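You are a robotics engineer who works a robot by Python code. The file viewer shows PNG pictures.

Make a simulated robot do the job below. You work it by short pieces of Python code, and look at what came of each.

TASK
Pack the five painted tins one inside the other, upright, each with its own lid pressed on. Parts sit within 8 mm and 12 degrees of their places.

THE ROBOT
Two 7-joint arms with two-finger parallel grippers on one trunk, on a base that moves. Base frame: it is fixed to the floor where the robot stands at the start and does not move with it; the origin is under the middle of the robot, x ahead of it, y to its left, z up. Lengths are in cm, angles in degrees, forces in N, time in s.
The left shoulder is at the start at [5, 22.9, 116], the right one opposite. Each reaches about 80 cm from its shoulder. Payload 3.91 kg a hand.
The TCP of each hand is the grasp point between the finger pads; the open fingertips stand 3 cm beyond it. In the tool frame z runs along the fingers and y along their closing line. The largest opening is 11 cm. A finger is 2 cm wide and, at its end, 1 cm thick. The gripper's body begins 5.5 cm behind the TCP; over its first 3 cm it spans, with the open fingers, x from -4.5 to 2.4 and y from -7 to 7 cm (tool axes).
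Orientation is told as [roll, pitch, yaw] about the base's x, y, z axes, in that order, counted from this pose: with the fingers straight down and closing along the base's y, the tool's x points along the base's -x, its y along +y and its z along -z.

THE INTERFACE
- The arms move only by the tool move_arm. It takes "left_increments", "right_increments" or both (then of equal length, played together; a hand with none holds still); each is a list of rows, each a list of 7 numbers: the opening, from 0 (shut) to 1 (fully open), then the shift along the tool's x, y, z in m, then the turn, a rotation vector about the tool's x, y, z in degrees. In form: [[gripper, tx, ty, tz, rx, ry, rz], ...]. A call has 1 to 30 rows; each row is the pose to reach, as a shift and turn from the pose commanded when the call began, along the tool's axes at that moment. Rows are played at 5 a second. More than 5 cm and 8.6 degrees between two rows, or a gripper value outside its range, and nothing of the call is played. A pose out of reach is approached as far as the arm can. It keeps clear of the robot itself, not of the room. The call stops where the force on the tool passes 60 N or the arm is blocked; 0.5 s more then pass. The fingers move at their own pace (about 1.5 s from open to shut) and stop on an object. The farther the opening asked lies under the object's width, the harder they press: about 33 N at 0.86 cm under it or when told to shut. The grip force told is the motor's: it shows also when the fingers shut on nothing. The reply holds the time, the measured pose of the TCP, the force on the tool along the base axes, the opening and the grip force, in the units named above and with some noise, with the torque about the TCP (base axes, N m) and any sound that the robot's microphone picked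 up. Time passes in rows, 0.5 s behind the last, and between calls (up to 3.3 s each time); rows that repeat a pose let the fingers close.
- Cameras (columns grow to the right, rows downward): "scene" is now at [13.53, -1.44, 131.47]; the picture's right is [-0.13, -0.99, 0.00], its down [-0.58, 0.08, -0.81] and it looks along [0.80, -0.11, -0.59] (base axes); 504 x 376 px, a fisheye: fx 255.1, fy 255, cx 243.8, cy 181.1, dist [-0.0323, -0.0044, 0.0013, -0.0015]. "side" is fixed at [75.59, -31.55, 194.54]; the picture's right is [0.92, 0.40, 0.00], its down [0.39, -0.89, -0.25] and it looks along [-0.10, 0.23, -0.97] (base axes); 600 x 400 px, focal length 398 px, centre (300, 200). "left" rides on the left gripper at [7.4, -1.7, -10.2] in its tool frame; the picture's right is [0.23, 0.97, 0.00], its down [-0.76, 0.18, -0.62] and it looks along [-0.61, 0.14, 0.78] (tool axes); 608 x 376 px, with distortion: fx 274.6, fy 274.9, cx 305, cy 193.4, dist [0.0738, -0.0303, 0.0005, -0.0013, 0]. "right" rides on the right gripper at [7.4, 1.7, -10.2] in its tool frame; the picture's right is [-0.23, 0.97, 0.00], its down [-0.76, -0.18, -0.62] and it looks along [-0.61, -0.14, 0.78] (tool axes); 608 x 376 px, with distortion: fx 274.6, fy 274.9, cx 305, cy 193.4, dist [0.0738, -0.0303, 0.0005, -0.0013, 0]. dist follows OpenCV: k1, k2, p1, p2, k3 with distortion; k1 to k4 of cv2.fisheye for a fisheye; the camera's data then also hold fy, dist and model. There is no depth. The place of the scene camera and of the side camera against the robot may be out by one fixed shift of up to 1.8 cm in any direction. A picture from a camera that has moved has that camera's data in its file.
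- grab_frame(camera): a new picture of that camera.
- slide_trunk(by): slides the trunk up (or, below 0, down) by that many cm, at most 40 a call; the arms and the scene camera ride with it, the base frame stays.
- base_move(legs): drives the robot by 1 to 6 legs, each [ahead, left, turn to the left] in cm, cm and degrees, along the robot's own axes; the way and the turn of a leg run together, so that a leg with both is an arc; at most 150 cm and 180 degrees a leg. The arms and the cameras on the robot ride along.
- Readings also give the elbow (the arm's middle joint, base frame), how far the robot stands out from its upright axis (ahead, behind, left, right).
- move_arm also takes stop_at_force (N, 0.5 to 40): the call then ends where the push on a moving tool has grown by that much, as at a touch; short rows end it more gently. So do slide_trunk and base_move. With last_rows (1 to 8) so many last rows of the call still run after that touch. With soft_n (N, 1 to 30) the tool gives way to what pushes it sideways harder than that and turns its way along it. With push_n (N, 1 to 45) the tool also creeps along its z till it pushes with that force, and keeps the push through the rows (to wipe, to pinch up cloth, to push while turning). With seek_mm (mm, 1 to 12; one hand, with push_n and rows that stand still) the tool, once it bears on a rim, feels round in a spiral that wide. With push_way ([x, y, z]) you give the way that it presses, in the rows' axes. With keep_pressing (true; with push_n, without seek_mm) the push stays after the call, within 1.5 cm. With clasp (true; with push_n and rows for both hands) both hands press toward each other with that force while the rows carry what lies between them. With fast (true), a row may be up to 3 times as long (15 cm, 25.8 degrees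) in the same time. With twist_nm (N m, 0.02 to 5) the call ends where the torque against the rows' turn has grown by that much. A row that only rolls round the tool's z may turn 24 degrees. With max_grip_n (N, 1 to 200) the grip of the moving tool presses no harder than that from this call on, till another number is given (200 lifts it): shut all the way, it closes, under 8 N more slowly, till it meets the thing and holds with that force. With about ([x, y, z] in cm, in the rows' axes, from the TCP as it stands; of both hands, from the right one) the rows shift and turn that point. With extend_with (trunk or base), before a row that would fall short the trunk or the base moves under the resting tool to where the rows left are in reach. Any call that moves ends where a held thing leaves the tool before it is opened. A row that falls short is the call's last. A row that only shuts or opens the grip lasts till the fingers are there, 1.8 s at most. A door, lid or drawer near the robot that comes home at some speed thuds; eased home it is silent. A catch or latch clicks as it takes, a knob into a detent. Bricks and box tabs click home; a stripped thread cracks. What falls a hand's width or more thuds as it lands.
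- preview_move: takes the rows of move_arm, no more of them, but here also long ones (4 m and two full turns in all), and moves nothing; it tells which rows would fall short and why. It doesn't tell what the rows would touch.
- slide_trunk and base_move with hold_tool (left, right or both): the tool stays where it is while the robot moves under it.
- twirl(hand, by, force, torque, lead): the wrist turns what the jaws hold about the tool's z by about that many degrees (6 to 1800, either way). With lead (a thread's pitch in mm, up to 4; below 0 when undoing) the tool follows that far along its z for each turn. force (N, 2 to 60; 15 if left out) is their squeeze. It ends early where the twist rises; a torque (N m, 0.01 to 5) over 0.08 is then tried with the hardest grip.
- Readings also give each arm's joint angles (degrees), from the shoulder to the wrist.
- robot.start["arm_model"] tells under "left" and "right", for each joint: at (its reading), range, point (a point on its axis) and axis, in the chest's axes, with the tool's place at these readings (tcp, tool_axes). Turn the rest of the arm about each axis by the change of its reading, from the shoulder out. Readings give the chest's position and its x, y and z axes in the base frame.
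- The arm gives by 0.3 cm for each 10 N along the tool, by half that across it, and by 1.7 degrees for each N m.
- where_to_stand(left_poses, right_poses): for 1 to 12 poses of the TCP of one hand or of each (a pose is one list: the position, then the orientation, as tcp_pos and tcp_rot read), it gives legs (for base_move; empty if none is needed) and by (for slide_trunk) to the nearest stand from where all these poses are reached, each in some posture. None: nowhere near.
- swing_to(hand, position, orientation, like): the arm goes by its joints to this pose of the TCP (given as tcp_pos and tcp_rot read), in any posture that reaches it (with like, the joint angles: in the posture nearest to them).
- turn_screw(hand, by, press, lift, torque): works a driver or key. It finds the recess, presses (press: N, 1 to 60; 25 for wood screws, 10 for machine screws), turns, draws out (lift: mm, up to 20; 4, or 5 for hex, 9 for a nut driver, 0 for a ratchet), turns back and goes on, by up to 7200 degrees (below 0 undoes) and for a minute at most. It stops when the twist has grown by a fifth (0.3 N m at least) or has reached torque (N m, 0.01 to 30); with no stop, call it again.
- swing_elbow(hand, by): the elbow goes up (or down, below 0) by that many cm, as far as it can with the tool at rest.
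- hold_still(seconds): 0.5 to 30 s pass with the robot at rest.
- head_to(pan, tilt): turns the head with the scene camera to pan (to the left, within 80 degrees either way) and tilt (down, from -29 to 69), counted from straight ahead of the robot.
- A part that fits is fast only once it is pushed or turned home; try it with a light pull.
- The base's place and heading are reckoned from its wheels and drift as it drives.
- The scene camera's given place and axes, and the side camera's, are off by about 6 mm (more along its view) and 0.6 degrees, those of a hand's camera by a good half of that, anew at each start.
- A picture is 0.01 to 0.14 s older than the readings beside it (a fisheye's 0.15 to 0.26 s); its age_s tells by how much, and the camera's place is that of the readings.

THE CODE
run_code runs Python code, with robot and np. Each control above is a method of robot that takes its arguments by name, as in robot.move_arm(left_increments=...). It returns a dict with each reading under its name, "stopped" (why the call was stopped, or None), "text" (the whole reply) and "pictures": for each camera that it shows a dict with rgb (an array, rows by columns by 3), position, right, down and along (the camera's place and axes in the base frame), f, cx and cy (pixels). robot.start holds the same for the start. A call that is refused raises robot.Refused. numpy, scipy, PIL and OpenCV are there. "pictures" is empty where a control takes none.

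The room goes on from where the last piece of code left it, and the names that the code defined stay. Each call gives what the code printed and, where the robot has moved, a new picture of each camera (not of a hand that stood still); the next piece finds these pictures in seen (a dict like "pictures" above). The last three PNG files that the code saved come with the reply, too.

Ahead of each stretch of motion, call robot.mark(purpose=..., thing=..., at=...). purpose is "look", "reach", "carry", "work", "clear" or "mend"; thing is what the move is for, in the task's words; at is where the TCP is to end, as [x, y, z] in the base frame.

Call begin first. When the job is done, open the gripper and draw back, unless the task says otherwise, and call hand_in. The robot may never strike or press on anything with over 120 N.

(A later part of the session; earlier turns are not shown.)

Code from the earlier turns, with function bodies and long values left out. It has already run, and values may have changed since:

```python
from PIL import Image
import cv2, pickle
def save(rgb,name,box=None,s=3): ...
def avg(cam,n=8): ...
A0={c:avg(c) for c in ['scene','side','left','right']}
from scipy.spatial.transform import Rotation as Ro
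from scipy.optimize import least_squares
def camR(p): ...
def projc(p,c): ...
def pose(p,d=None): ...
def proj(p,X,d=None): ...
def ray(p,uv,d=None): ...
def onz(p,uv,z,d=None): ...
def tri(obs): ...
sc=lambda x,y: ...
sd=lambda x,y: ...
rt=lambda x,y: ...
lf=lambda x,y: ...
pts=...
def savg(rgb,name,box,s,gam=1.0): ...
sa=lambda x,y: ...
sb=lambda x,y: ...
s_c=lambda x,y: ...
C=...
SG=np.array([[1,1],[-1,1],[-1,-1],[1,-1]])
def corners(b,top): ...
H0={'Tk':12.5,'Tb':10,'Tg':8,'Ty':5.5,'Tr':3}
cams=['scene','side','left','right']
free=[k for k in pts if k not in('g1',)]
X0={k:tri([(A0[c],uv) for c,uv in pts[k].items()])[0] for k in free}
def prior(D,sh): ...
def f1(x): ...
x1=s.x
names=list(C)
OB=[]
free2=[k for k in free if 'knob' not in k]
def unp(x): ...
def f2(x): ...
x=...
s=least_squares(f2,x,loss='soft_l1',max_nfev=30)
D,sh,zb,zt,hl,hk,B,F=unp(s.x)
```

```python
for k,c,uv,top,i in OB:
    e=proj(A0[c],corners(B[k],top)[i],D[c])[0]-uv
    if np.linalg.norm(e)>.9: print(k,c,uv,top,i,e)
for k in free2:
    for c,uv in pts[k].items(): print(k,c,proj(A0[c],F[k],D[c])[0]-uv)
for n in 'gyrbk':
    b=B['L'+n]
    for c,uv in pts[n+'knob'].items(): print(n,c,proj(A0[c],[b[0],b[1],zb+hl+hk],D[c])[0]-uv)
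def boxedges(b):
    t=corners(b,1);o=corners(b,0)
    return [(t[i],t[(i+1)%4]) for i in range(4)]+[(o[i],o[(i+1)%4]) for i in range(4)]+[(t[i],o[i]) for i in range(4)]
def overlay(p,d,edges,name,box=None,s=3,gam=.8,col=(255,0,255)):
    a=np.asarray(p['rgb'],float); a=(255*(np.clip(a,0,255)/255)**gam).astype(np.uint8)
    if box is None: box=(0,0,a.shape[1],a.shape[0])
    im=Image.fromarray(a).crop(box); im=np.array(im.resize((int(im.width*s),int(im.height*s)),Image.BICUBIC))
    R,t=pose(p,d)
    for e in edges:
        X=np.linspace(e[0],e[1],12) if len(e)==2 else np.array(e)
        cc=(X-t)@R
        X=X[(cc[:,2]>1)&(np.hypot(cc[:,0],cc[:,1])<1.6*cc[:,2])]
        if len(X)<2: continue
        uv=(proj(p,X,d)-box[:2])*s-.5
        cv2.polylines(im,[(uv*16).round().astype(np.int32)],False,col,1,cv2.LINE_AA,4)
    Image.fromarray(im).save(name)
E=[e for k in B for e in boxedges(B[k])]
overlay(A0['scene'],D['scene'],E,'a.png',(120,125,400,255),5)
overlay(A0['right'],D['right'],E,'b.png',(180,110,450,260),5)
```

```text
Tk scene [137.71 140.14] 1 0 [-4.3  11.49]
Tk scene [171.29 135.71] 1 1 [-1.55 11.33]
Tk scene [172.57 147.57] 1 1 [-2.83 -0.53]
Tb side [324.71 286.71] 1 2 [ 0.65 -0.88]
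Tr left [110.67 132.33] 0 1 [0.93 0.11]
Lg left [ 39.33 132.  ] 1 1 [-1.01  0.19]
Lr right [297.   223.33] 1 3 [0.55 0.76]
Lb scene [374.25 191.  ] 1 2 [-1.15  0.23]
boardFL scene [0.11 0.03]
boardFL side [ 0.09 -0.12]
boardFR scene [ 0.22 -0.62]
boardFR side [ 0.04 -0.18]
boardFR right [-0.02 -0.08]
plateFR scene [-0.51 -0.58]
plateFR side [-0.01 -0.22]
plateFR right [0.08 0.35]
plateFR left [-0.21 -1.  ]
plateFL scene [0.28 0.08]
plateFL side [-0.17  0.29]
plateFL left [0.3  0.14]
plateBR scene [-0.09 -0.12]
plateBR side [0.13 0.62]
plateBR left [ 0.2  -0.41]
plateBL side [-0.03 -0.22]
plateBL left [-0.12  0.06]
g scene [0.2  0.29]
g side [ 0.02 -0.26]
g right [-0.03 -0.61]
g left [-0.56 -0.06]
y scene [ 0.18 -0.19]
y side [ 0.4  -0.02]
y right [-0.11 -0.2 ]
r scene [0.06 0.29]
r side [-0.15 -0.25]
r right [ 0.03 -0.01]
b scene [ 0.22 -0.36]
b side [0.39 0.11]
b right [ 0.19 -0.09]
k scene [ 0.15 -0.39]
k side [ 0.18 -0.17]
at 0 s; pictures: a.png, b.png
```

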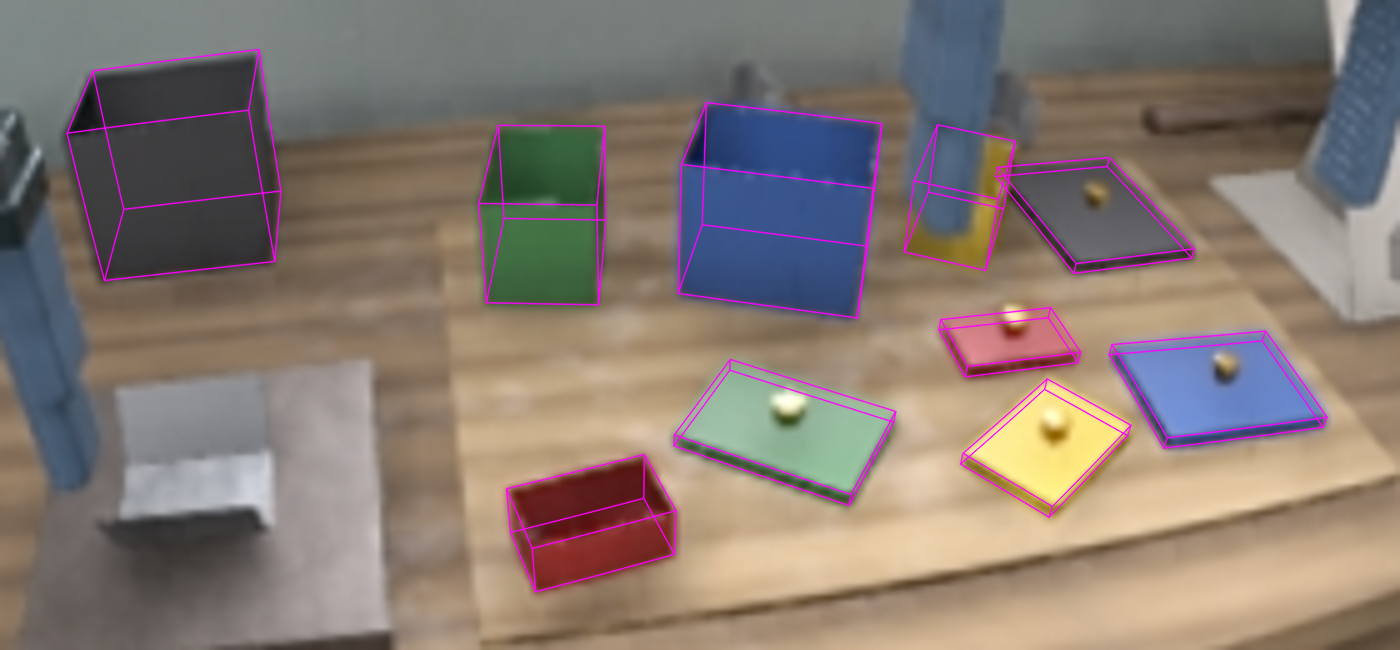

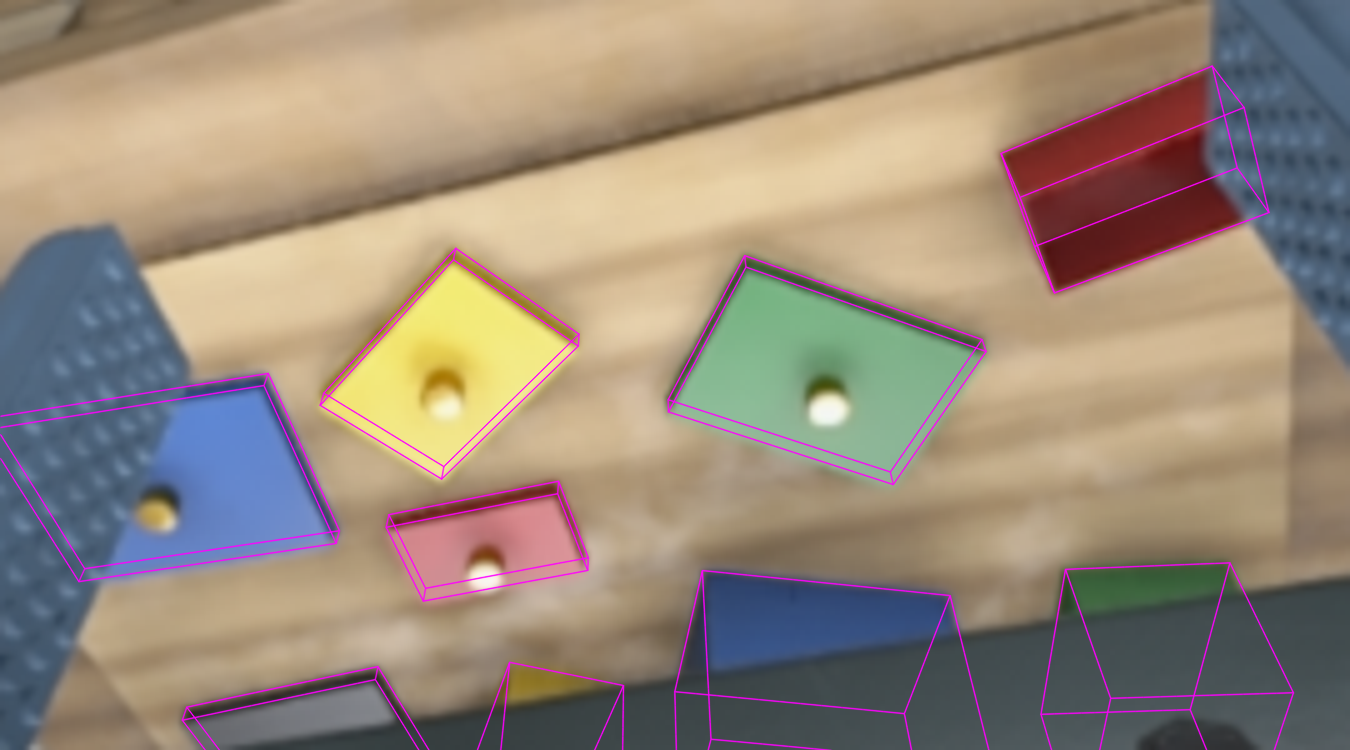

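```python
OB=[]
for k,o in C.items():
    for c,uv,top in o:
        pr=proj(A0[c],corners(B[k],top),D[c]); i=np.argmin(np.linalg.norm(pr-uv,axis=1)); OB.append((k,c,uv,top,i))
s=least_squares(f2,s.x,loss='soft_l1',max_nfev=30)
D,sh,zb,zt,hl,hk,B,F=unp(s.x); x2=s.x
print(D,sh,zb,zt,hl,hk,s.cost,np.std(s.fun))
for k in B: print(k,B[k])
def wts(**k):
    try:
        r=robot.where_to_stand(**k); print(r['text']); return r
    except Exception as e: print('ERR',e)
RP=[[68.5,-30.8,90,0,0,0],[56.6,-4.6,92,0,0,12],[81.2,-32,92,0,0,60],[81.2,-4.7,94,0,0,80],[81.6,-42.7,90,0,0,0]]
wts(right_poses=RP)
wts(right_poses=RP+[[89.2,19.5,99,0,0,0],[89.2,19.5,111,0,0,0]])
wts(right_poses=[[89.2,19.5,99,0,0,0],[89.2,19.5,111,0,0,0]])
wts(right_poses=RP,left_poses=[[89.2,19.5,99,0,0,0],[89.2,19.5,111,0,0,0]])
savg(A0['side']['rgb'],'a.png',(0,0,320,300),4,0.7)
savg(A0['scene']['rgb'],'b.png',(0,150,504,376),3,0.7)
for uv in [(280,67),(134,400)]: print('edge',onz(A0['side'],uv,85.3,D['side']))
for uv in [(221,128),(216,160),(192,207),(188,190)]: print('wheel',onz(A0['side'],uv,5,D['side']),onz(A0['side'],uv,20,D['side']))
```

```text
{'scene': array([-0.97, -0.27,  0.89,  0.72, -0.31,  0.09]), 'side': array([ 0.66, -0.61,  0.03, -0.23, -0.18,  0.01]), 'left': array([ 0.07,  0.01, -0.3 ,  0.03,  0.06, -0.54]), 'right': array([-0.07,  0.  ,  0.36,  0.16, -0.91,  0.27])} [0.47 0.82 0.01] 85.92882771793441 84.93748639776797 0.7648720631987642 1.5241632869774568 77.45692567164559 0.8958885183502334
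Tk [89.3  19.76 92.8  12.04  9.22 11.13 84.94]
Tg [ 81.28  -4.68 170.44   9.54   6.79   7.05  85.93]
Tb [ 78.26 -18.73  68.89  10.99   7.99   9.04  85.93]
Tr [ 56.62  -4.6  102.64   6.96   4.1    3.02  85.93]
Ty [ 81.2  -31.97 149.63   8.2    5.47   5.35  85.93]
Lg [ 63.07 -15.75  54.38   9.84   7.1    0.76  85.93]
Ly [ 59.47 -29.61 125.69   8.69   5.75   0.76  85.93]
Lr [ 68.5  -30.8   91.07   7.42   4.5    0.76  85.93]
Lb [ 62.26 -42.4   87.66  11.39   8.43   0.76  85.93]
Lk [ 81.68 -42.73   3.19  12.53   9.7    0.76  85.93]
legs: [[7.5, -15.0, 0.0], [0.0, 0.0, 60.0]]
by: 0.0
legs: None
by: None
legs: None
by: None
legs: None
by: None
edge [41.78 30.64 85.3 ]
edge [ 47.21 -70.14  85.3 ]
wheel [ 3.49 31.27  5.  ] [ 9.22 26.36 20.  ]
wheel [ 8.98 14.62  5.  ] [14.28 11.03 20.  ]
wheel [  9.18 -11.91   5.  ] [ 14.46 -13.4   20.  ]
wheel [ 3.35 -5.03  5.  ] [ 9.09 -7.06 20.  ]
at 0 s; pictures: scene, side, a.png, b.png
```

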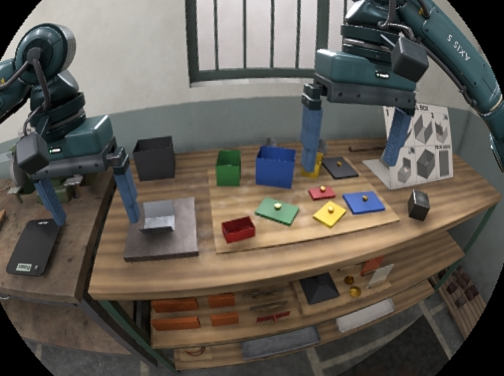

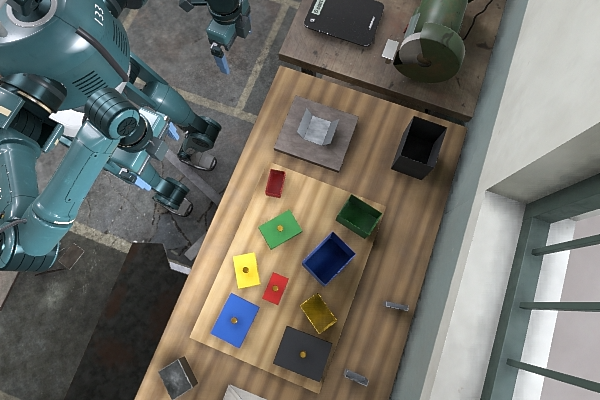

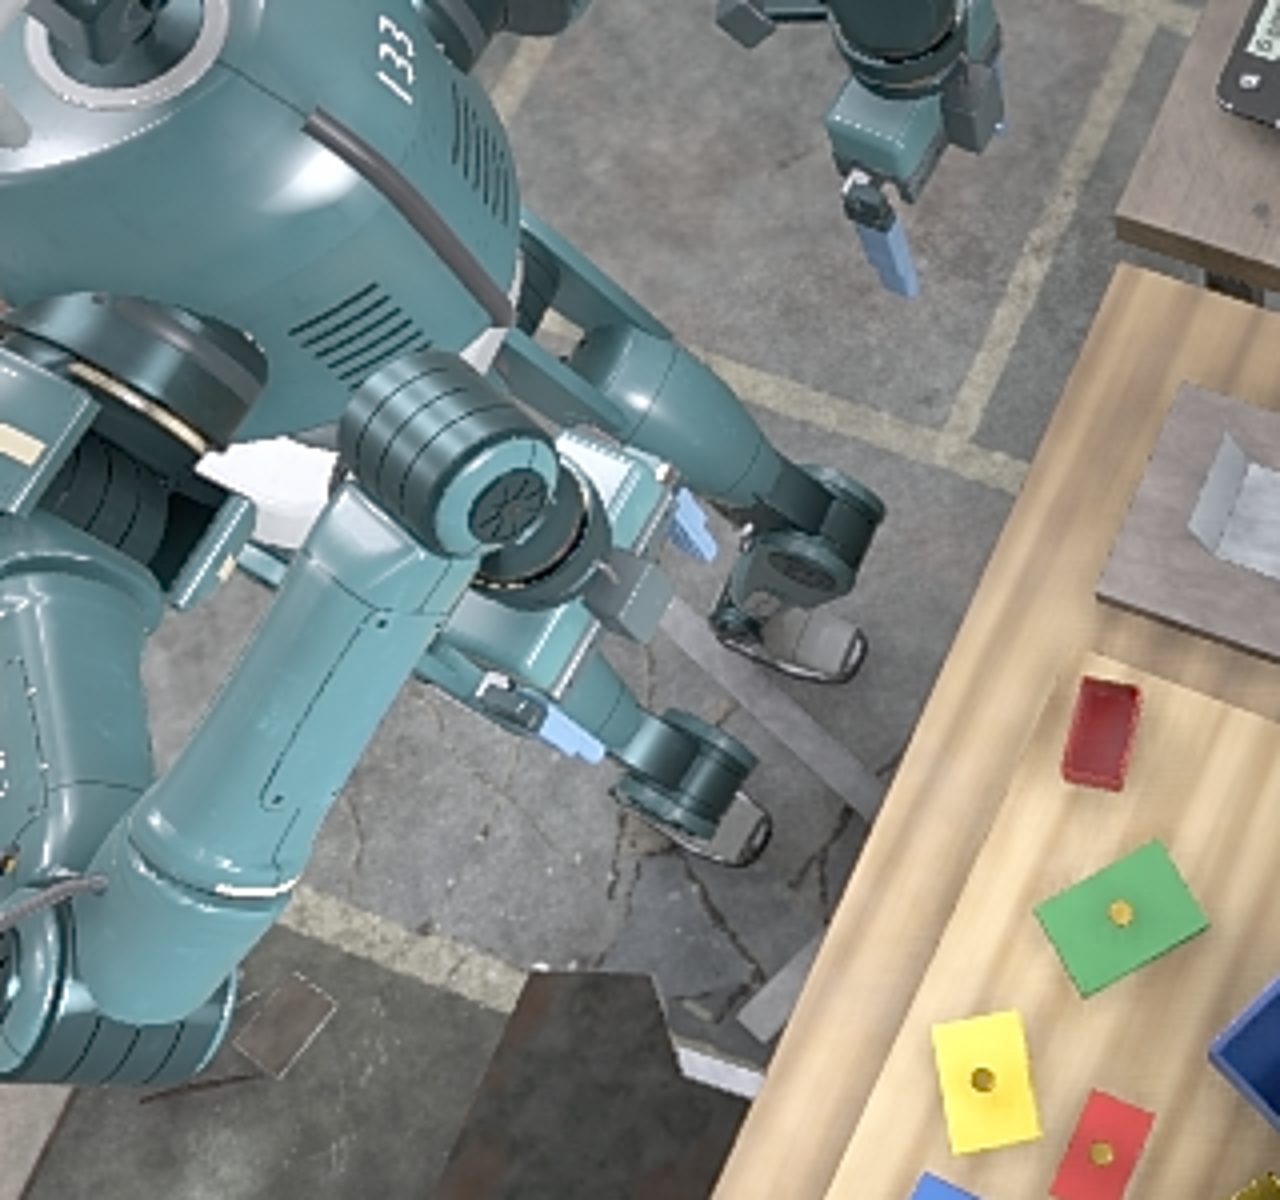

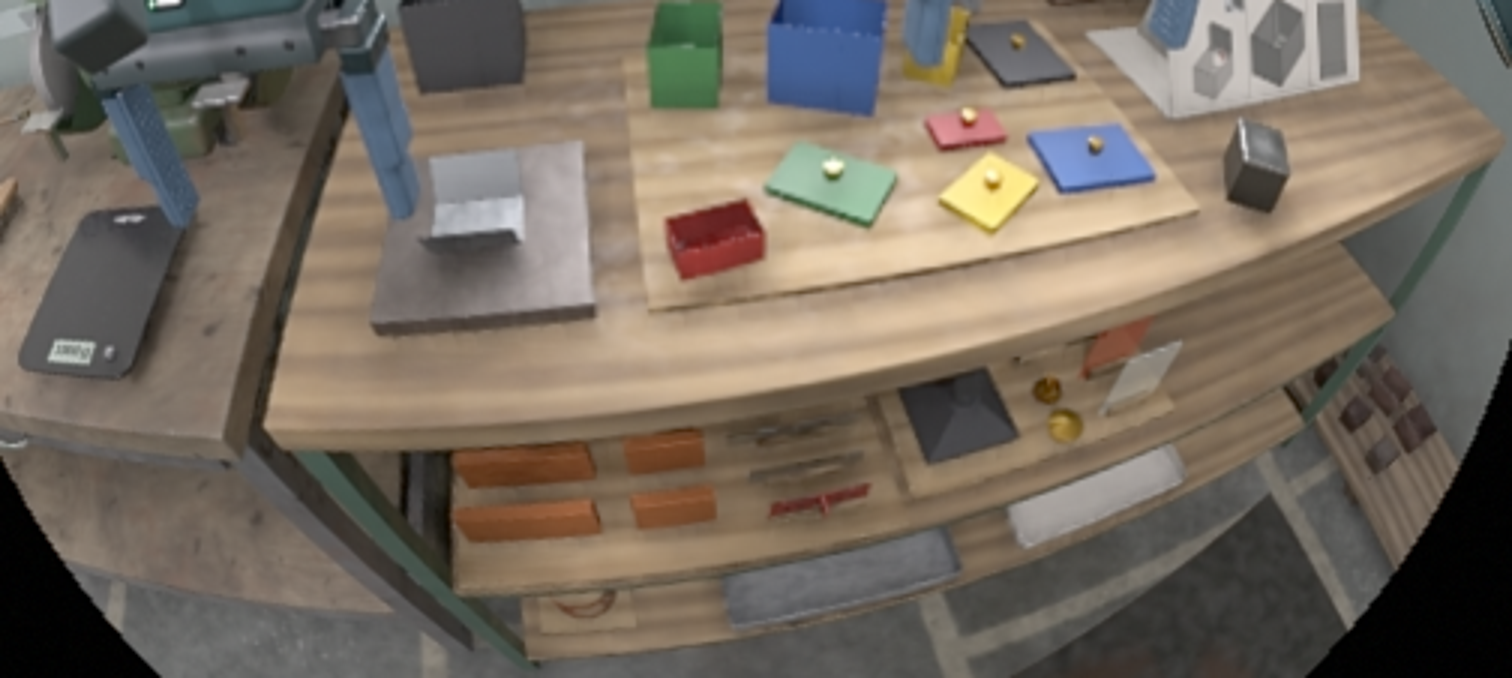

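```python
for uv in [(130,65),(120,35),(110,15)]: print('chest',[onz(A0['side'],uv,z,D['side']) for z in (95,105,115)])
for uv in [(168,85),(215,160),(192,207)]: print('leg',[onz(A0['side'],uv,z,D['side']) for z in (2,10,45)])
for x in (70,75,80,83,86,89.3):
    print(x); wts(left_poses=[[x,19.8,100,0,0,0]])
for pt in (-15,-30,-45,-70):
    print('pitch',pt); wts(left_poses=[[89.3,19.8,94,0,pt,0]])
```

```text
chest [array([ 5.66,  8.74, 95.  ]), array([ 12.72,   4.78, 105.  ]), array([ 19.77,   0.82, 115.  ])]
chest [array([-1.86, 16.12, 95.  ]), array([  5.95,  11.41, 105.  ]), array([ 13.76,   6.71, 115.  ])]
chest [array([-7.95, 20.82, 95.  ]), array([  0.47,  15.64, 105.  ]), array([  8.89,  10.47, 115.  ])]
leg [array([-35.06,  43.19,   2.  ]), array([-30.45,  40.13,  10.  ]), array([-10.28,  26.69,  45.  ])]
leg [array([ 7.46, 15.13,  2.  ]), array([10.3 , 13.22, 10.  ]), array([22.74,  4.89, 45.  ])]
leg [array([  8.12, -11.61,   2.  ]), array([ 10.94, -12.4 ,  10.  ]), array([ 23.26, -15.88,  45.  ])]
70
legs: [[7.5, 0.0, 0.0], [0.0, 0.0, -30.0]]
by: 0.0
75
legs: [[7.5, 0.0, 0.0], [0.0, 0.0, -60.0]]
by: 0.0
80
legs: [[7.5, 7.5, 0.0], [0.0, 0.0, -60.0]]
by: 0.0
83
legs: [[7.5, 7.5, 0.0], [0.0, 0.0, -60.0]]
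by: 0.0
86
legs: [[7.5, 7.5, 0.0], [0.0, 0.0, -60.0]]
by: 0.0
89.3
legs: None
by: None
pitch -15
legs: [[7.5, 7.5, 0.0], [0.0, 0.0, -60.0]]
by: 0.0
pitch -30
legs: [[7.5, 7.5, 0.0], [0.0, 0.0, -60.0]]
by: 0.0
pitch -45
legs: [[7.5, 0.0, 0.0], [0.0, 0.0, -60.0]]
by: 0.0
pitch -70
legs: [[7.5, 0.0, 0.0], [0.0, 0.0, -30.0]]
by: -10.0
at 0 s; pictures: scene, side
```

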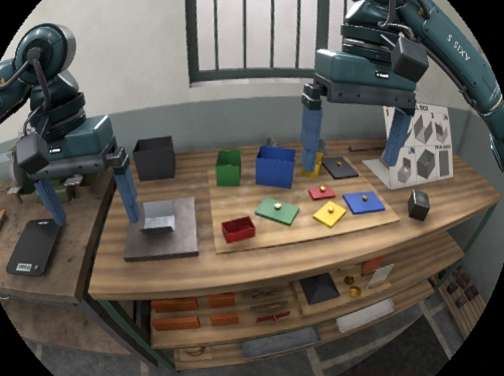

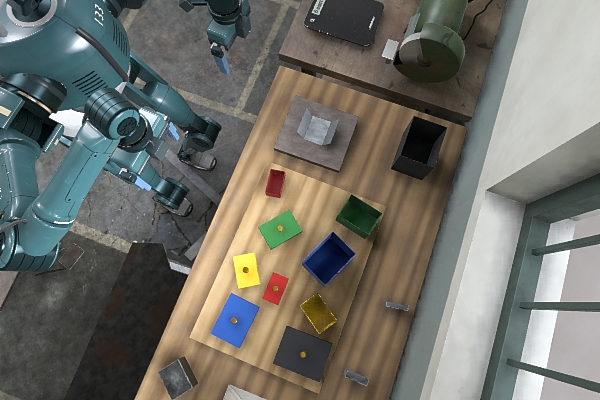

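```python
AM=robot.start['arm_model']
def fk(side,q):
    m=AM[side]; R=np.eye(3); t=np.zeros(3); P=[]
    for i in range(7):
        p=np.array(m['point'][i]); a=np.array(m['axis'][i]); a=a/np.linalg.norm(a)
        P.append(R@p+t)
        Ri=Ro.from_rotvec(a*np.radians(q[i]-m['at'][i])).as_matrix()
        t=t+R@(p-Ri@p); R=R@Ri
    return R@np.array(m['tcp'])+t, R@np.array(m['tool_axes']).T, np.array(P)
R0=np.diag([-1.,1,-1])
def Rof(rpy): return Ro.from_euler('xyz',rpy,degrees=True).as_matrix()@R0
def rpyof(R): return Ro.from_matrix(R@R0.T).as_euler('xyz',degrees=True)
def ik(side,pos,rpy,stand,q0,cz=115.84):
    Rz=Ro.from_euler('z',stand[2],degrees=True).as_matrix()
    p=Rz.T@(np.array(pos)-[stand[0],stand[1],cz]); R=Rz.T@Rof(rpy)
    rg=np.array(AM[side]['range'])
    def f(q):
        a,b,_=fk(side,q)
        return np.r_[a-p,Ro.from_matrix(b@R.T).as_rotvec()*30,(q-q0)*.002,(q-rg.mean(1))/(rg[:,1]-rg[:,0])*.3]
    s=least_squares(f,np.clip(q0,rg[:,0]+2,rg[:,1]-2),bounds=(rg[:,0]+1,rg[:,1]-1))
    P=fk(side,s.x)[2]@Rz.T+[stand[0],stand[1],cz]
    return s.x,np.linalg.norm(s.fun[:6]),P
seq=[('Lr',68.5,-30.8,90,0,1),('Tr',56.6,-4.6,92.3,0,12.6),('Ty',81.2,-32,99,0,59.6),('Ty',81.2,-32,92.4,0,59.6),
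('Ly',59.5,-29.6,90,0,35.7),('Ty',81.2,-32,94.4,0,59.6),('Tg',81.3,-4.7,104,0,80.4),('Tg',81.3,-4.7,94.5,0,80.4),
('Lg',63,-15.7,90,0,54.4),('Tg',81.3,-4.7,96.4,0,-9.6),('Tb',78.3,-18.7,107,0,68.9),('Tb',78.3,-18.7,96.5,0,68.9),
('Lb',62.3,-42.4,90,0,-2.3),('Tb',78.3,-18.7,98.4,0,-21.1),('Lk',81.7,-42.7,90,0,3.2),('fetch',88.6,13.7,95.5,-35,2.8),('Tk',89.3,19.8,110,0,2.8)]
for st in [(10,-3,40),(10,-8,55)]:
    q=np.array(AM['right']['at']); print(st)
    for n,x,y,z,pt,yw in seq:
        q,e,Pj=ik('right',[x,y,z],[0,pt,yw],st,q); print(' ',n,q.round(0),round(e,2),'elbow',Pj[3].round(0),'d',np.linalg.norm(Pj[5]-Pj[1]).round(1))
print(tri([(A0['right'],(79,71),D['right']),(A0['scene'],(423,313),D['scene'])]))
print(onz(A0['side'],(132,243),0,D['side']))
print(tri([(A0['left'],(335,18),D['left']),(A0['scene'],(150.7,349),D['scene']),(A0['right'],(502,-12),D['right'])][:2]))
```

```text
(10, -3, 40)
  Lr [  69.  106.  -87.   99.  -87.   72. -148.] 0.0 elbow [ 43. -45. 118.] d 42.7
  Tr [  69.   77.  -76.  126.  -98.   87. -103.] 0.0 elbow [ 54. -35. 113.] d 31.1
  Ty [  -9.  123.  -30.  103.  -90.   43. -171.] 16.13 elbow [ 49. -35. 131.] d 41.0
  Ty [ -25.  125.  -31.  100.  -90.   26. -171.] 14.37 elbow [ 52. -32. 130.] d 42.2
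  Ly [  56.  118.  -84.  121.  -90.   62. -171.] 0.69 elbow [ 39. -46. 123.] d 33.5
  Ty [ -21.  125.  -31.  101.  -90.   30. -171.] 14.89 elbow [ 51. -32. 131.] d 41.7
  Tg [ -60.  119.   58.   96.  -90.   82. -171.] 14.71 elbow [ 57. -28. 123.] d 43.7
  Tg [ -54.  127.   28.   97.  -90.   55. -171.] 13.09 elbow [ 57. -25. 126.] d 43.6
  Lg [ -43.   83.   34.  117.  -99.   83. -171.] 0.01 elbow [ 48. -41. 113.] d 35.2
  Tg [ -64.  130.   39.   62.  -60.   72. -130.] 0.0 elbow [ 58. -22. 124.] d 54.2
  Tb [ -51.  100.   63.  102.  -90.   99. -171.] 13.97 elbow [ 53. -36. 120.] d 41.4
  Tb [ -26.  117.   -0.  106.  -90.   57. -171.] 12.31 elbow [ 52. -33. 127.] d 40.0
  Lb [  33.  123.  -82.   99.  -61.   47. -171.] 0.0 elbow [ 40. -43. 129.] d 42.6
  Tb [  69.   79.  -62.   78.  -95.   97. -121.] 0.0 elbow [ 54. -36. 114.] d 49.8
  Lk [ 127.   93. -139.   59.  -90.   77. -171.] 4.69 elbow [ 49. -41. 115.] d 55.0
  fetch [  96.   27. -120.   44.  -98.   56. -117.] 0.0 elbow [ 58.  -9. 118.] d 58.0
  Tk [ 102.   12. -103.    8.  -78.   90. -148.] 9.54 elbow [ 55.  -1. 122.] d 61.1
(10, -8, 55)
  Lr [  72.  125.  -96.  106.  -85.   67. -146.] 0.0 elbow [ 45. -45. 121.] d 40.0
  Tr [ 65.  93. -75. 132. -97.  81. -97.] 0.0 elbow [ 57. -34. 116.] d 28.3
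  Ty [  16.  126.  -61.  108.  -90.   41. -171.] 15.14 elbow [ 51. -35. 132.] d 39.1
  Ty [  -3.  124.  -61.  105.  -90.   22. -171.] 13.23 elbow [ 54. -31. 132.] d 40.4
  Ly [  62.  136.  -97.  126.  -89.   57. -171.] 0.3 elbow [ 40. -45. 125.] d 31.1
  Ty [   2.  125.  -62.  106.  -90.   26. -171.] 13.79 elbow [ 53. -32. 132.] d 39.9
  Tg [ -38.  104.   39.  100.  -90.   88. -171.] 13.02 elbow [ 60. -29. 122.] d 42.4
  Tg [ -34.  114.    8.  101.  -90.   58. -171.] 11.55 elbow [ 60. -26. 125.] d 42.1
  Lg [   3.  125.  -48.  124.  -75.   38. -170.] 0.0 elbow [ 53. -32. 132.] d 32.1
  Tg [ -39.  128.   -3.   74.  -42.   60. -132.] 0.0 elbow [ 60. -20. 129.] d 51.2
  Tb [  82.   98.  -65.  106.  -90.  108. -171.] 12.45 elbow [ 56. -37. 117.] d 40.0
  Tb [  14.  114.  -41.  110.  -90.   59. -171.] 11.07 elbow [ 55. -35. 127.] d 38.2
  Lb [  48.  137. -103.  105.  -62.   44. -171.] 0.0 elbow [ 41. -43. 130.] d 40.4
  Tb [  40.  105.  -50.   88.  -78.   81. -117.] 0.0 elbow [ 55. -37. 121.] d 46.7
  Lk [  94.  112. -105.   65.  -90.   78. -171.] 3.54 elbow [ 50. -42. 115.] d 53.6
  fetch [  89.   50.  -98.   58. -119.   66. -111.] 0.0 elbow [ 62. -12. 115.] d 55.3
  Tk [ 102.   26.  -85.    8.  -99.   94. -146.] 7.25 elbow [ 57.  -1. 122.] d 61.1
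(array([  41.73, -115.37,    2.87]), [array([4.1, 0.3]), array([ 1.9, -0.4])])
[-11.21 -39.46   0.  ]
(array([35.66, 21.56, 64.22]), [array([ 3.1, -2.3]), array([ 1.5, -1.4])])
at 0 s; pictures: none, as the robot has not moved
```

```python
savg(A0['left']['rgb'],'a.png',(0,0,460,130),3,0.6)
savg(A0['right']['rgb'],'b.png',(100,0,608,130),3,0.6)
print('brick',tri([(A0['left'],(271,57),D['left']),(A0['scene'],(596/3,150+502/3),D['scene']),(A0['right'],(421,29),D['right'])]))
print('red thing',tri([(A0['left'],(163,28),D['left']),(A0['scene'],(824/3,150+500/3),D['scene']),(A0['right'],(324,58),D['right'])]))
seq=[('Lr',68.5,-30.8,90,0,-89),('Tr',56.6,-4.6,92.3,0,-77.4),('Ty',81.2,-32,101,0,-30.4),('Ty',81.2,-32,92.4,0,-30.4),
('Ly',59.5,-29.6,90,0,-54.3),('Ty',81.2,-32,94.4,0,-30.4),('Tg',81.3,-4.7,105,0,-9.6),('Tg',81.3,-4.7,94.5,0,-9.6),
('Lg',63,-15.7,90,0,-35.6),('Tg',81.3,-4.7,96.4,0,-99.6),('Tb',78.3,-18.7,107,0,-21.1),('Tb',78.3,-18.7,96.5,0,-21.1),('fetch',88.6,13.7,95.5,-35,2.8),
('Lb',62.3,-42.4,90,0,-2.3),('Tb',78.3,-18.7,98.4,0,-21.1),('Tk2',66,-10,111,0,-21),('Lk',81.7,-42.7,90,0,-86.8)]
for st in [(10,-3,35),(10,-5,45)]:
    q=np.array(AM['right']['at']); print(st)
    for n,x,y,z,pt,yw in seq:
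        q,e,Pj=ik('right',[x,y,z],[0,pt,yw],st,q); print(' ',n,q.round(0),round(e,2),'elbow',Pj[3].round(0),'d',np.linalg.norm(Pj[5]-Pj[1]).round(1))
```

```text
brick (array([48.72,  9.38, 52.46]), [array([-3.9,  2.7]), array([1.8, 5. ]), array([6. , 3.1])])
red thing (array([ 49.19, -15.23,  48.76]), [array([-1.2,  0.2]), array([-0.5,  0.9]), array([0.2, 0.8])])
(10, -3, 35)
  Lr [ 68.  98. -84.  97. -89.  75. -57.] 0.0 elbow [ 43. -45. 117.] d 43.5
  Tr [ 71.  68. -77. 122. -99.  89. -14.] 0.0 elbow [ 54. -35. 112.] d 33.0
  Ty [  81.   75.  -67.   56. -100.  100. -135.] 0.0 elbow [ 52. -38. 115.] d 55.7
  Ty [  66.   75.  -66.   56.  -96.   88. -135.] 0.0 elbow [ 52. -38. 113.] d 55.7
  Ly [ 50. 111. -75. 118. -89.  64. -81.] 0.0 elbow [ 39. -47. 122.] d 34.7
  Ty [  69.   76.  -66.   57.  -97.   91. -135.] 0.0 elbow [ 52. -38. 113.] d 55.6
  Tg [  91.   45.  -73.   52. -101.  105. -129.] 0.0 elbow [ 58. -22. 117.] d 56.5
  Tg [  81.   47.  -76.   55.  -99.   92. -128.] 0.0 elbow [ 58. -23. 113.] d 55.9
  Lg [ 61.  85. -73. 114. -97.  81. -80.] 0.0 elbow [ 48. -42. 114.] d 36.6
  Tg [  82.   47.  -75.   55. -100.   95.  -38.] 0.0 elbow [ 58. -23. 113.] d 55.9
  Tb [  89.   68.  -68.   71.  -98.  109. -122.] 0.0 elbow [ 54. -34. 116.] d 52.1
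  Tb [  74.   70.  -68.   74.  -97.   95. -121.] 0.0 elbow [ 53. -35. 113.] d 51.1
  fetch [  85.   17.  -87.   30. -121.   63. -128.] 0.01 elbow [ 56.  -8. 113.] d 60.0
  Lb [  65.  115.  -89.   99.  -82.   66. -161.] 0.0 elbow [ 35. -48. 121.] d 42.8
  Tb [  83.   71.  -77.   74.  -94.   95. -121.] 0.0 elbow [ 53. -35. 115.] d 51.1
  Tk2 [ 95.  69. -70. 100. -84. 114. -91.] 0.0 elbow [ 54. -35. 118.] d 42.2
  Lk [  69.   73.  -73.   31.  -90.   83. -101.] 0.01 elbow [ 52. -37. 113.] d 59.8
(10, -5, 45)
  Lr [ 69. 112. -90. 102. -86.  69. -57.] 0.0 elbow [ 44. -45. 119.] d 41.5
  Tr [ 67.  81. -76. 128. -98.  86. -10.] 0.0 elbow [ 56. -35. 114.] d 30.2
  Ty [  63.   93.  -57.   65.  -92.   96. -132.] 0.0 elbow [ 52. -39. 117.] d 53.6
  Ty [  48.   92.  -59.   65.  -83.   80. -132.] 0.0 elbow [ 52. -39. 116.] d 53.6
  Ly [ 39. 125. -79. 123. -82.  49. -83.] 0.0 elbow [ 41. -43. 129.] d 32.8
  Ty [  45.   93.  -54.   65.  -84.   83. -132.] 0.0 elbow [ 52. -39. 117.] d 53.5
  Tg [  83.   60.  -61.   64. -104.  109. -124.] 0.0 elbow [ 60. -24. 115.] d 53.8
  Tg [  72.   62.  -65.   66. -101.   95. -123.] 0.0 elbow [ 60. -25. 112.] d 53.2
  Lg [ 52. 100. -70. 120. -94.  72. -78.] 0.0 elbow [ 50. -41. 118.] d 34.0
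  Tg [  76.   62.  -68.   67. -100.   96.  -33.] 0.0 elbow [ 60. -25. 113.] d 53.2
  Tb [  76.   83.  -55.   79.  -96.  111. -119.] 0.0 elbow [ 55. -35. 116.] d 49.6
  Tb [  58.   86.  -56.   82.  -92.   92. -118.] 0.0 elbow [ 54. -37. 115.] d 48.6
  fetch [  80.   36.  -78.   49. -130.   70. -120.] 0.0 elbow [ 60. -11. 112.] d 57.2
  Lb [  67.  129.  -97.  102.  -80.   62. -163.] 0.0 elbow [ 36. -47. 123.] d 41.5
  Tb [  75.   86.  -71.   82.  -92.   94. -118.] 0.0 elbow [ 54. -37. 115.] d 48.6
  Tk2 [101.  83. -76. 107. -81. 114. -88.] 0.01 elbow [ 55. -35. 117.] d 39.7
  Lk [ 65.  91. -85.  44. -75.  77. -97.] 0.0 elbow [ 53. -39. 115.] d 58.1
at 0 s; pictures: a.png, b.png
```

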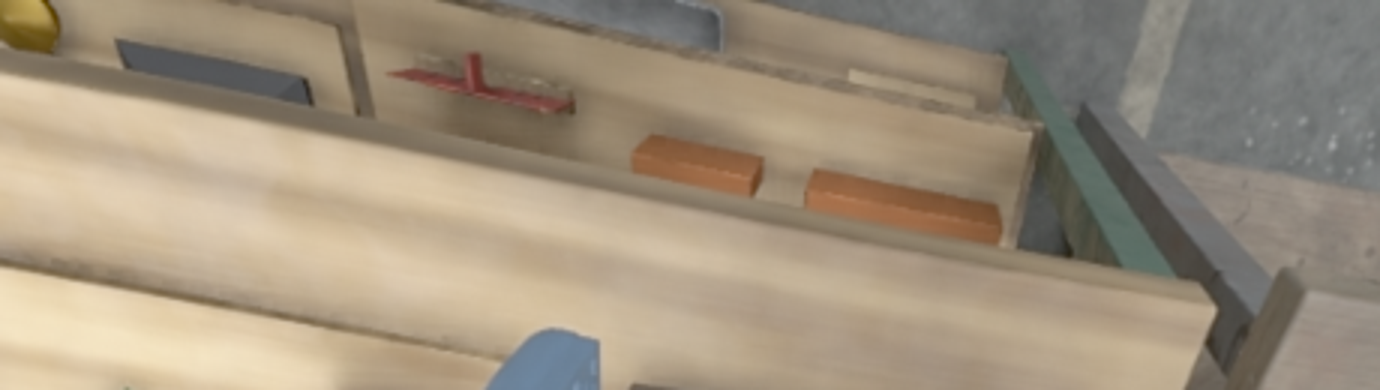

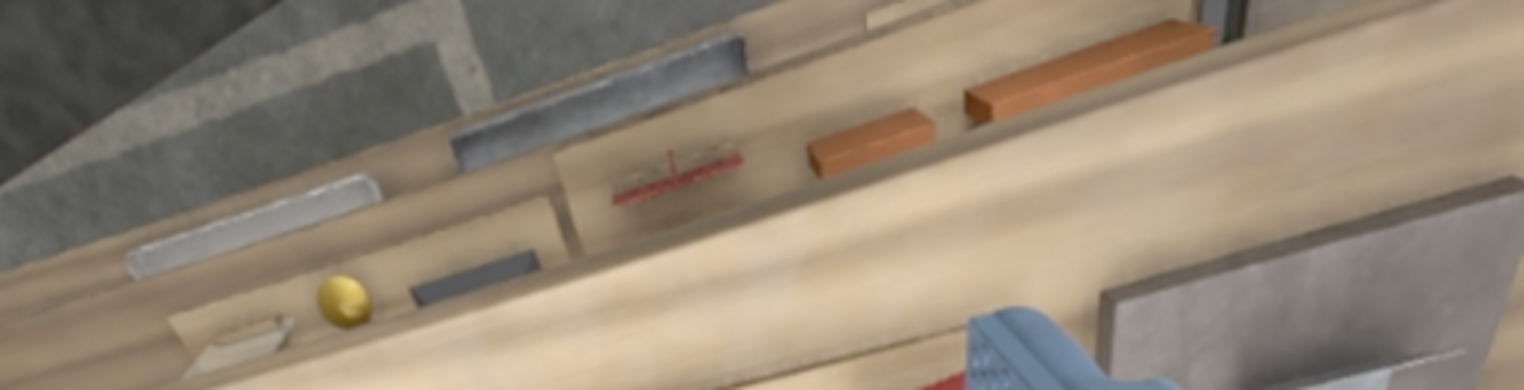

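```python
robot.mark(purpose='reach',thing='the tins and lids on the bench',at=[51.6,6.8,118.6])
r=robot.base_move(legs=[[9.7,-10.1,42]])
print(r['text'])
r=robot.head_to(pan=-60,tilt=38)
print(r['text'])
last=r
```

```text
time_s: 2.5
left_tcp_pos: [30.43, 31.75, 112.83]
left_tcp_rot: [-0.1, -0.1, 41.1]
left_wrist_force: [-1.5, 0.7, 0.3]
left_moment: [-0.01, 0.05, -0.02]
left_finger_gap: 10.98
left_grasp_force: 0.1
left_joint angles: [108.3, 44.2, -81.3, 111.9, -69.3, 104.4, -108.6]
left_elbow: [4.72, 44.42, 123.42]
right_tcp_pos: [52.07, 6.54, 118.57]
right_tcp_rot: [-0.1, 0.2, 41.1]
right_wrist_force: [0.2, 0.0, -1.0]
right_moment: [-0.01, 0.0, 0.0]
right_finger_gap: 10.99
right_grasp_force: 0.0
right_joint angles: [107.8, 41.2, -70.5, 105.9, -66.5, 115.2, -107.6]
right_elbow: [60.95, -18.97, 124.25]
trunk travel left (down, up): [-38.0, 12.3]
robot x, y, heading: [12.15, -5.76, 41.1]
stands out: [42.8, 29.5, 49.3, 48.7]
chest position: [12.33, -5.79, 116.0]
chest axes: [[0.754, 0.6569, 0.0001], [-0.6569, 0.754, -0.0002], [-0.0002, 0.0001, 1.0]]
head pan, tilt: [-7.7, 35.8]
time_s: 4.1
left_tcp_pos: [30.46, 31.74, 112.83]
left_tcp_rot: [-0.1, -0.1, 41.1]
left_wrist_force: [0.7, 0.3, 0.4]
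left_moment: [-0.01, 0.0, 0.0]
left_finger_gap: 10.98
left_grasp_force: 0.0
left_joint angles: [108.3, 44.2, -81.3, 111.9, -69.3, 104.4, -108.6]
left_elbow: [4.72, 44.42, 123.42]
right_tcp_pos: [52.11, 6.54, 118.56]
right_tcp_rot: [0.0, 0.2, 41.1]
right_wrist_force: [0.4, 1.2, -0.5]
right_moment: [-0.03, 0.0, -0.05]
right_finger_gap: 10.99
right_grasp_force: 0.1
right_joint angles: [107.8, 41.2, -70.5, 105.9, -66.5, 115.2, -107.6]
right_elbow: [61.02, -18.77, 124.03]
trunk travel left (down, up): [-38.0, 12.3]
robot x, y, heading: [12.17, -5.77, 41.1]
stands out: [42.8, 29.5, 49.3, 48.7]
chest position: [12.37, -5.8, 116.0]
chest axes: [[0.7537, 0.6572, 0.0], [-0.6572, 0.7537, 0.0], [0.0, 0.0, 1.0]]
head pan, tilt: [-60.0, 38.1]
at 4 s; pictures: scene, right, left, side
```

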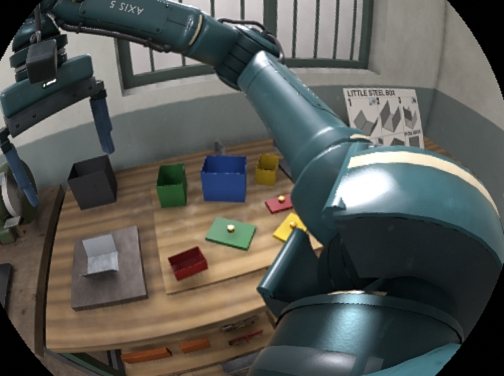

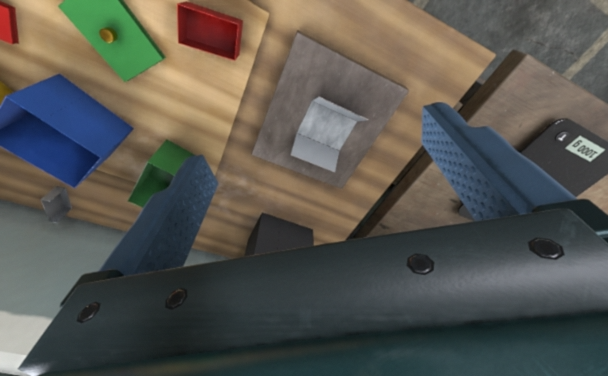

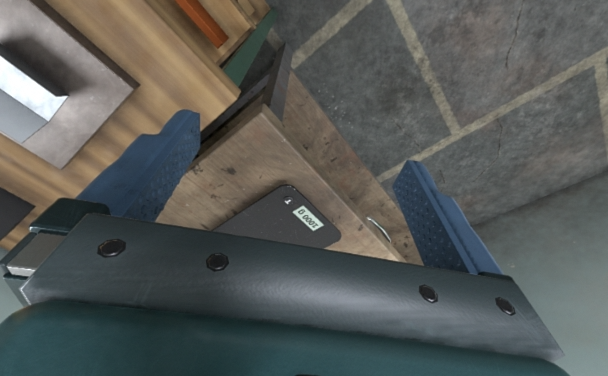

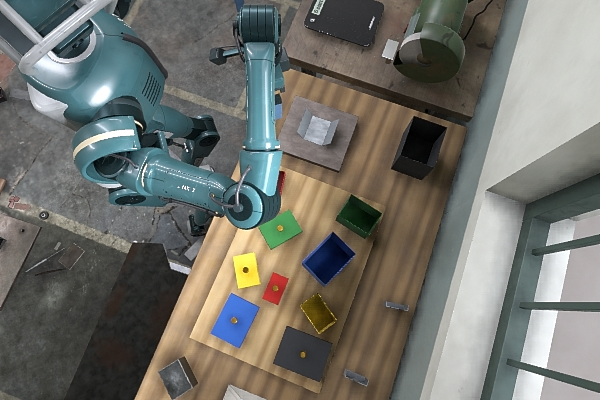

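```python
A1={c:avg(c,6 if c=='right' else 2) for c in ['scene','right']}
E=[e for k in B for e in boxedges(B[k])]
overlay(A1['right'],D['right'],E,'a.png',(0,0,340,260),4)
overlay(A1['scene'],D['scene'],E,'b.png',(60,140,330,300),5)
from scipy.interpolate import BSpline
CMD={'p':np.array(last['right_tcp_pos'],float),'R':Rof(last['right_tcp_rot']),'g':1.0}
def torows(poses):
    rows=[]
    for p,R,g in poses:
        t=CMD['R'].T@(p-CMD['p'])/100; rv=Ro.from_matrix(CMD['R'].T@R).as_rotvec(degrees=True)
        rows.append([float(np.clip(g,0,1)),*map(float,t),*map(float,rv)])
    return rows
def plan(ctrl,rpy=None,gap=None,v=3.5,w=7.5,rot=(0,1),grip=(0,1),nmin=2):
    """smooth B-spline from the commanded pose through control points"""
    P=np.array([CMD['p']]+[np.array(c,float) for c in ctrl]); k=min(2,len(P)-1)
    kn=np.r_[np.zeros(k),np.linspace(0,1,len(P)-k+1),np.ones(k)]
    X=BSpline(kn,P,k)(np.linspace(0,1,600)); S=np.r_[0,np.cumsum(np.linalg.norm(np.diff(X,axis=0),axis=1))]
    R1=CMD['R'] if rpy is None else (Rof(rpy) if np.ndim(rpy)==1 else rpy); rv=Ro.from_matrix(R1@CMD['R'].T).as_rotvec(degrees=True)
    g1=CMD['g'] if gap is None else gap/11
    def ease(t,a=.25):
        t=np.clip(t,0,1); m=1/(1-a)
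        return np.where(t<a,m*t*t/(2*a),np.where(t>1-a,1-m*(1-t)**2/(2*a),m*(t-a/2)))
    for n in range(nmin,31):
        t=np.arange(n+1)/n; s=ease(t); fr=ease((t-rot[0])/(rot[1]-rot[0]),.15)
        if np.diff(s).max()*S[-1]<=v and np.diff(fr).max()*np.linalg.norm(rv)<=w: break
    fg=np.clip((t-grip[0])/(grip[1]-grip[0]),0,1)
    out=[]
    for i in range(1,n+1):
        p=np.array([np.interp(s[i]*S[-1],S,X[:,j]) for j in range(3)]) if S[-1]>1e-6 else P[-1]
        out.append((p,Ro.from_rotvec(rv*fr[i],degrees=True).as_matrix()@CMD['R'],CMD['g']+(g1-CMD['g'])*fg[i]))
    return out
def show(poses):
    for p,R,g in poses: print(p,rpyof(R),round(g*11,2))
def brief(r):
    skip=('left_','trunk travel','robot x','stands out','chest axes','head pan')
    print('\n'.join(l for l in r['text'].split('\n') if not l.startswith(skip)))
def prev(poses): print(robot.preview_move(right_increments=torows(poses))['text'])
def run(poses,**kw):
    global last
    r=robot.move_arm(right_increments=torows(poses),**kw); last=r
    CMD['p'],CMD['R'],CMD['g']=poses[-1][0].copy(),poses[-1][1].copy(),poses[-1][2]
    brief(r); print('stopped:',r['stopped'],'| aim',CMD['p'],rpyof(CMD['R']),'err',np.array(r['right_tcp_pos'])-CMD['p'])
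    return r
ps=plan([[62,-22,110],[68.5,-30.8,97]],[0,0,-89],4.5)
show(ps); prev(ps)
```

```text
[ 52.2    6.28 118.48] [-0.    0.2  39.94] 10.69
[ 52.47   5.51 118.25] [-0.01  0.2  36.47] 10.38
[ 52.92   4.23 117.85] [-0.02  0.19 30.69] 10.07
[ 53.55   2.44 117.27] [-0.03  0.18 23.43] 9.76
[ 54.37   0.15 116.5 ] [-0.04  0.17 16.14] 9.45
[ 55.33  -2.48 115.56] [-0.05  0.16  8.85] 9.14
[ 56.31  -5.11 114.56] [-0.05  0.15  1.56] 8.83
[ 57.31  -7.7  113.5 ] [-0.06  0.13 -5.73] 8.52
[ 58.32 -10.27 112.37] [ -0.06   0.12 -13.02] 8.21
[ 59.34 -12.79 111.17] [ -0.06   0.11 -20.31] 7.9
[ 60.37 -15.27 109.89] [ -0.06   0.09 -27.59] 7.6
[ 61.43 -17.69 108.53] [ -0.06   0.08 -34.88] 7.29
[ 62.5  -20.05 107.06] [ -0.06   0.07 -42.17] 6.98
[ 63.58 -22.32 105.48] [ -0.05   0.05 -49.46] 6.67
[ 64.69 -24.5  103.79] [ -0.05   0.04 -56.75] 6.36
[ 65.8  -26.55 101.97] [ -0.04   0.03 -64.04] 6.05
[ 66.77 -28.2  100.28] [ -0.03   0.02 -71.33] 5.74
[ 67.52 -29.4   98.89] [ -0.02   0.01 -78.59] 5.43
[ 68.07 -30.2   97.86] [ -0.01   0.   -84.37] 5.12
[ 68.39 -30.65  97.22] [ -0.     0.   -87.84] 4.81
[ 68.5 -30.8  97. ] [  0.   0. -89.] 4.5
every row is in reach
at 4 s; pictures: scene, side, a.png, b.png
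```

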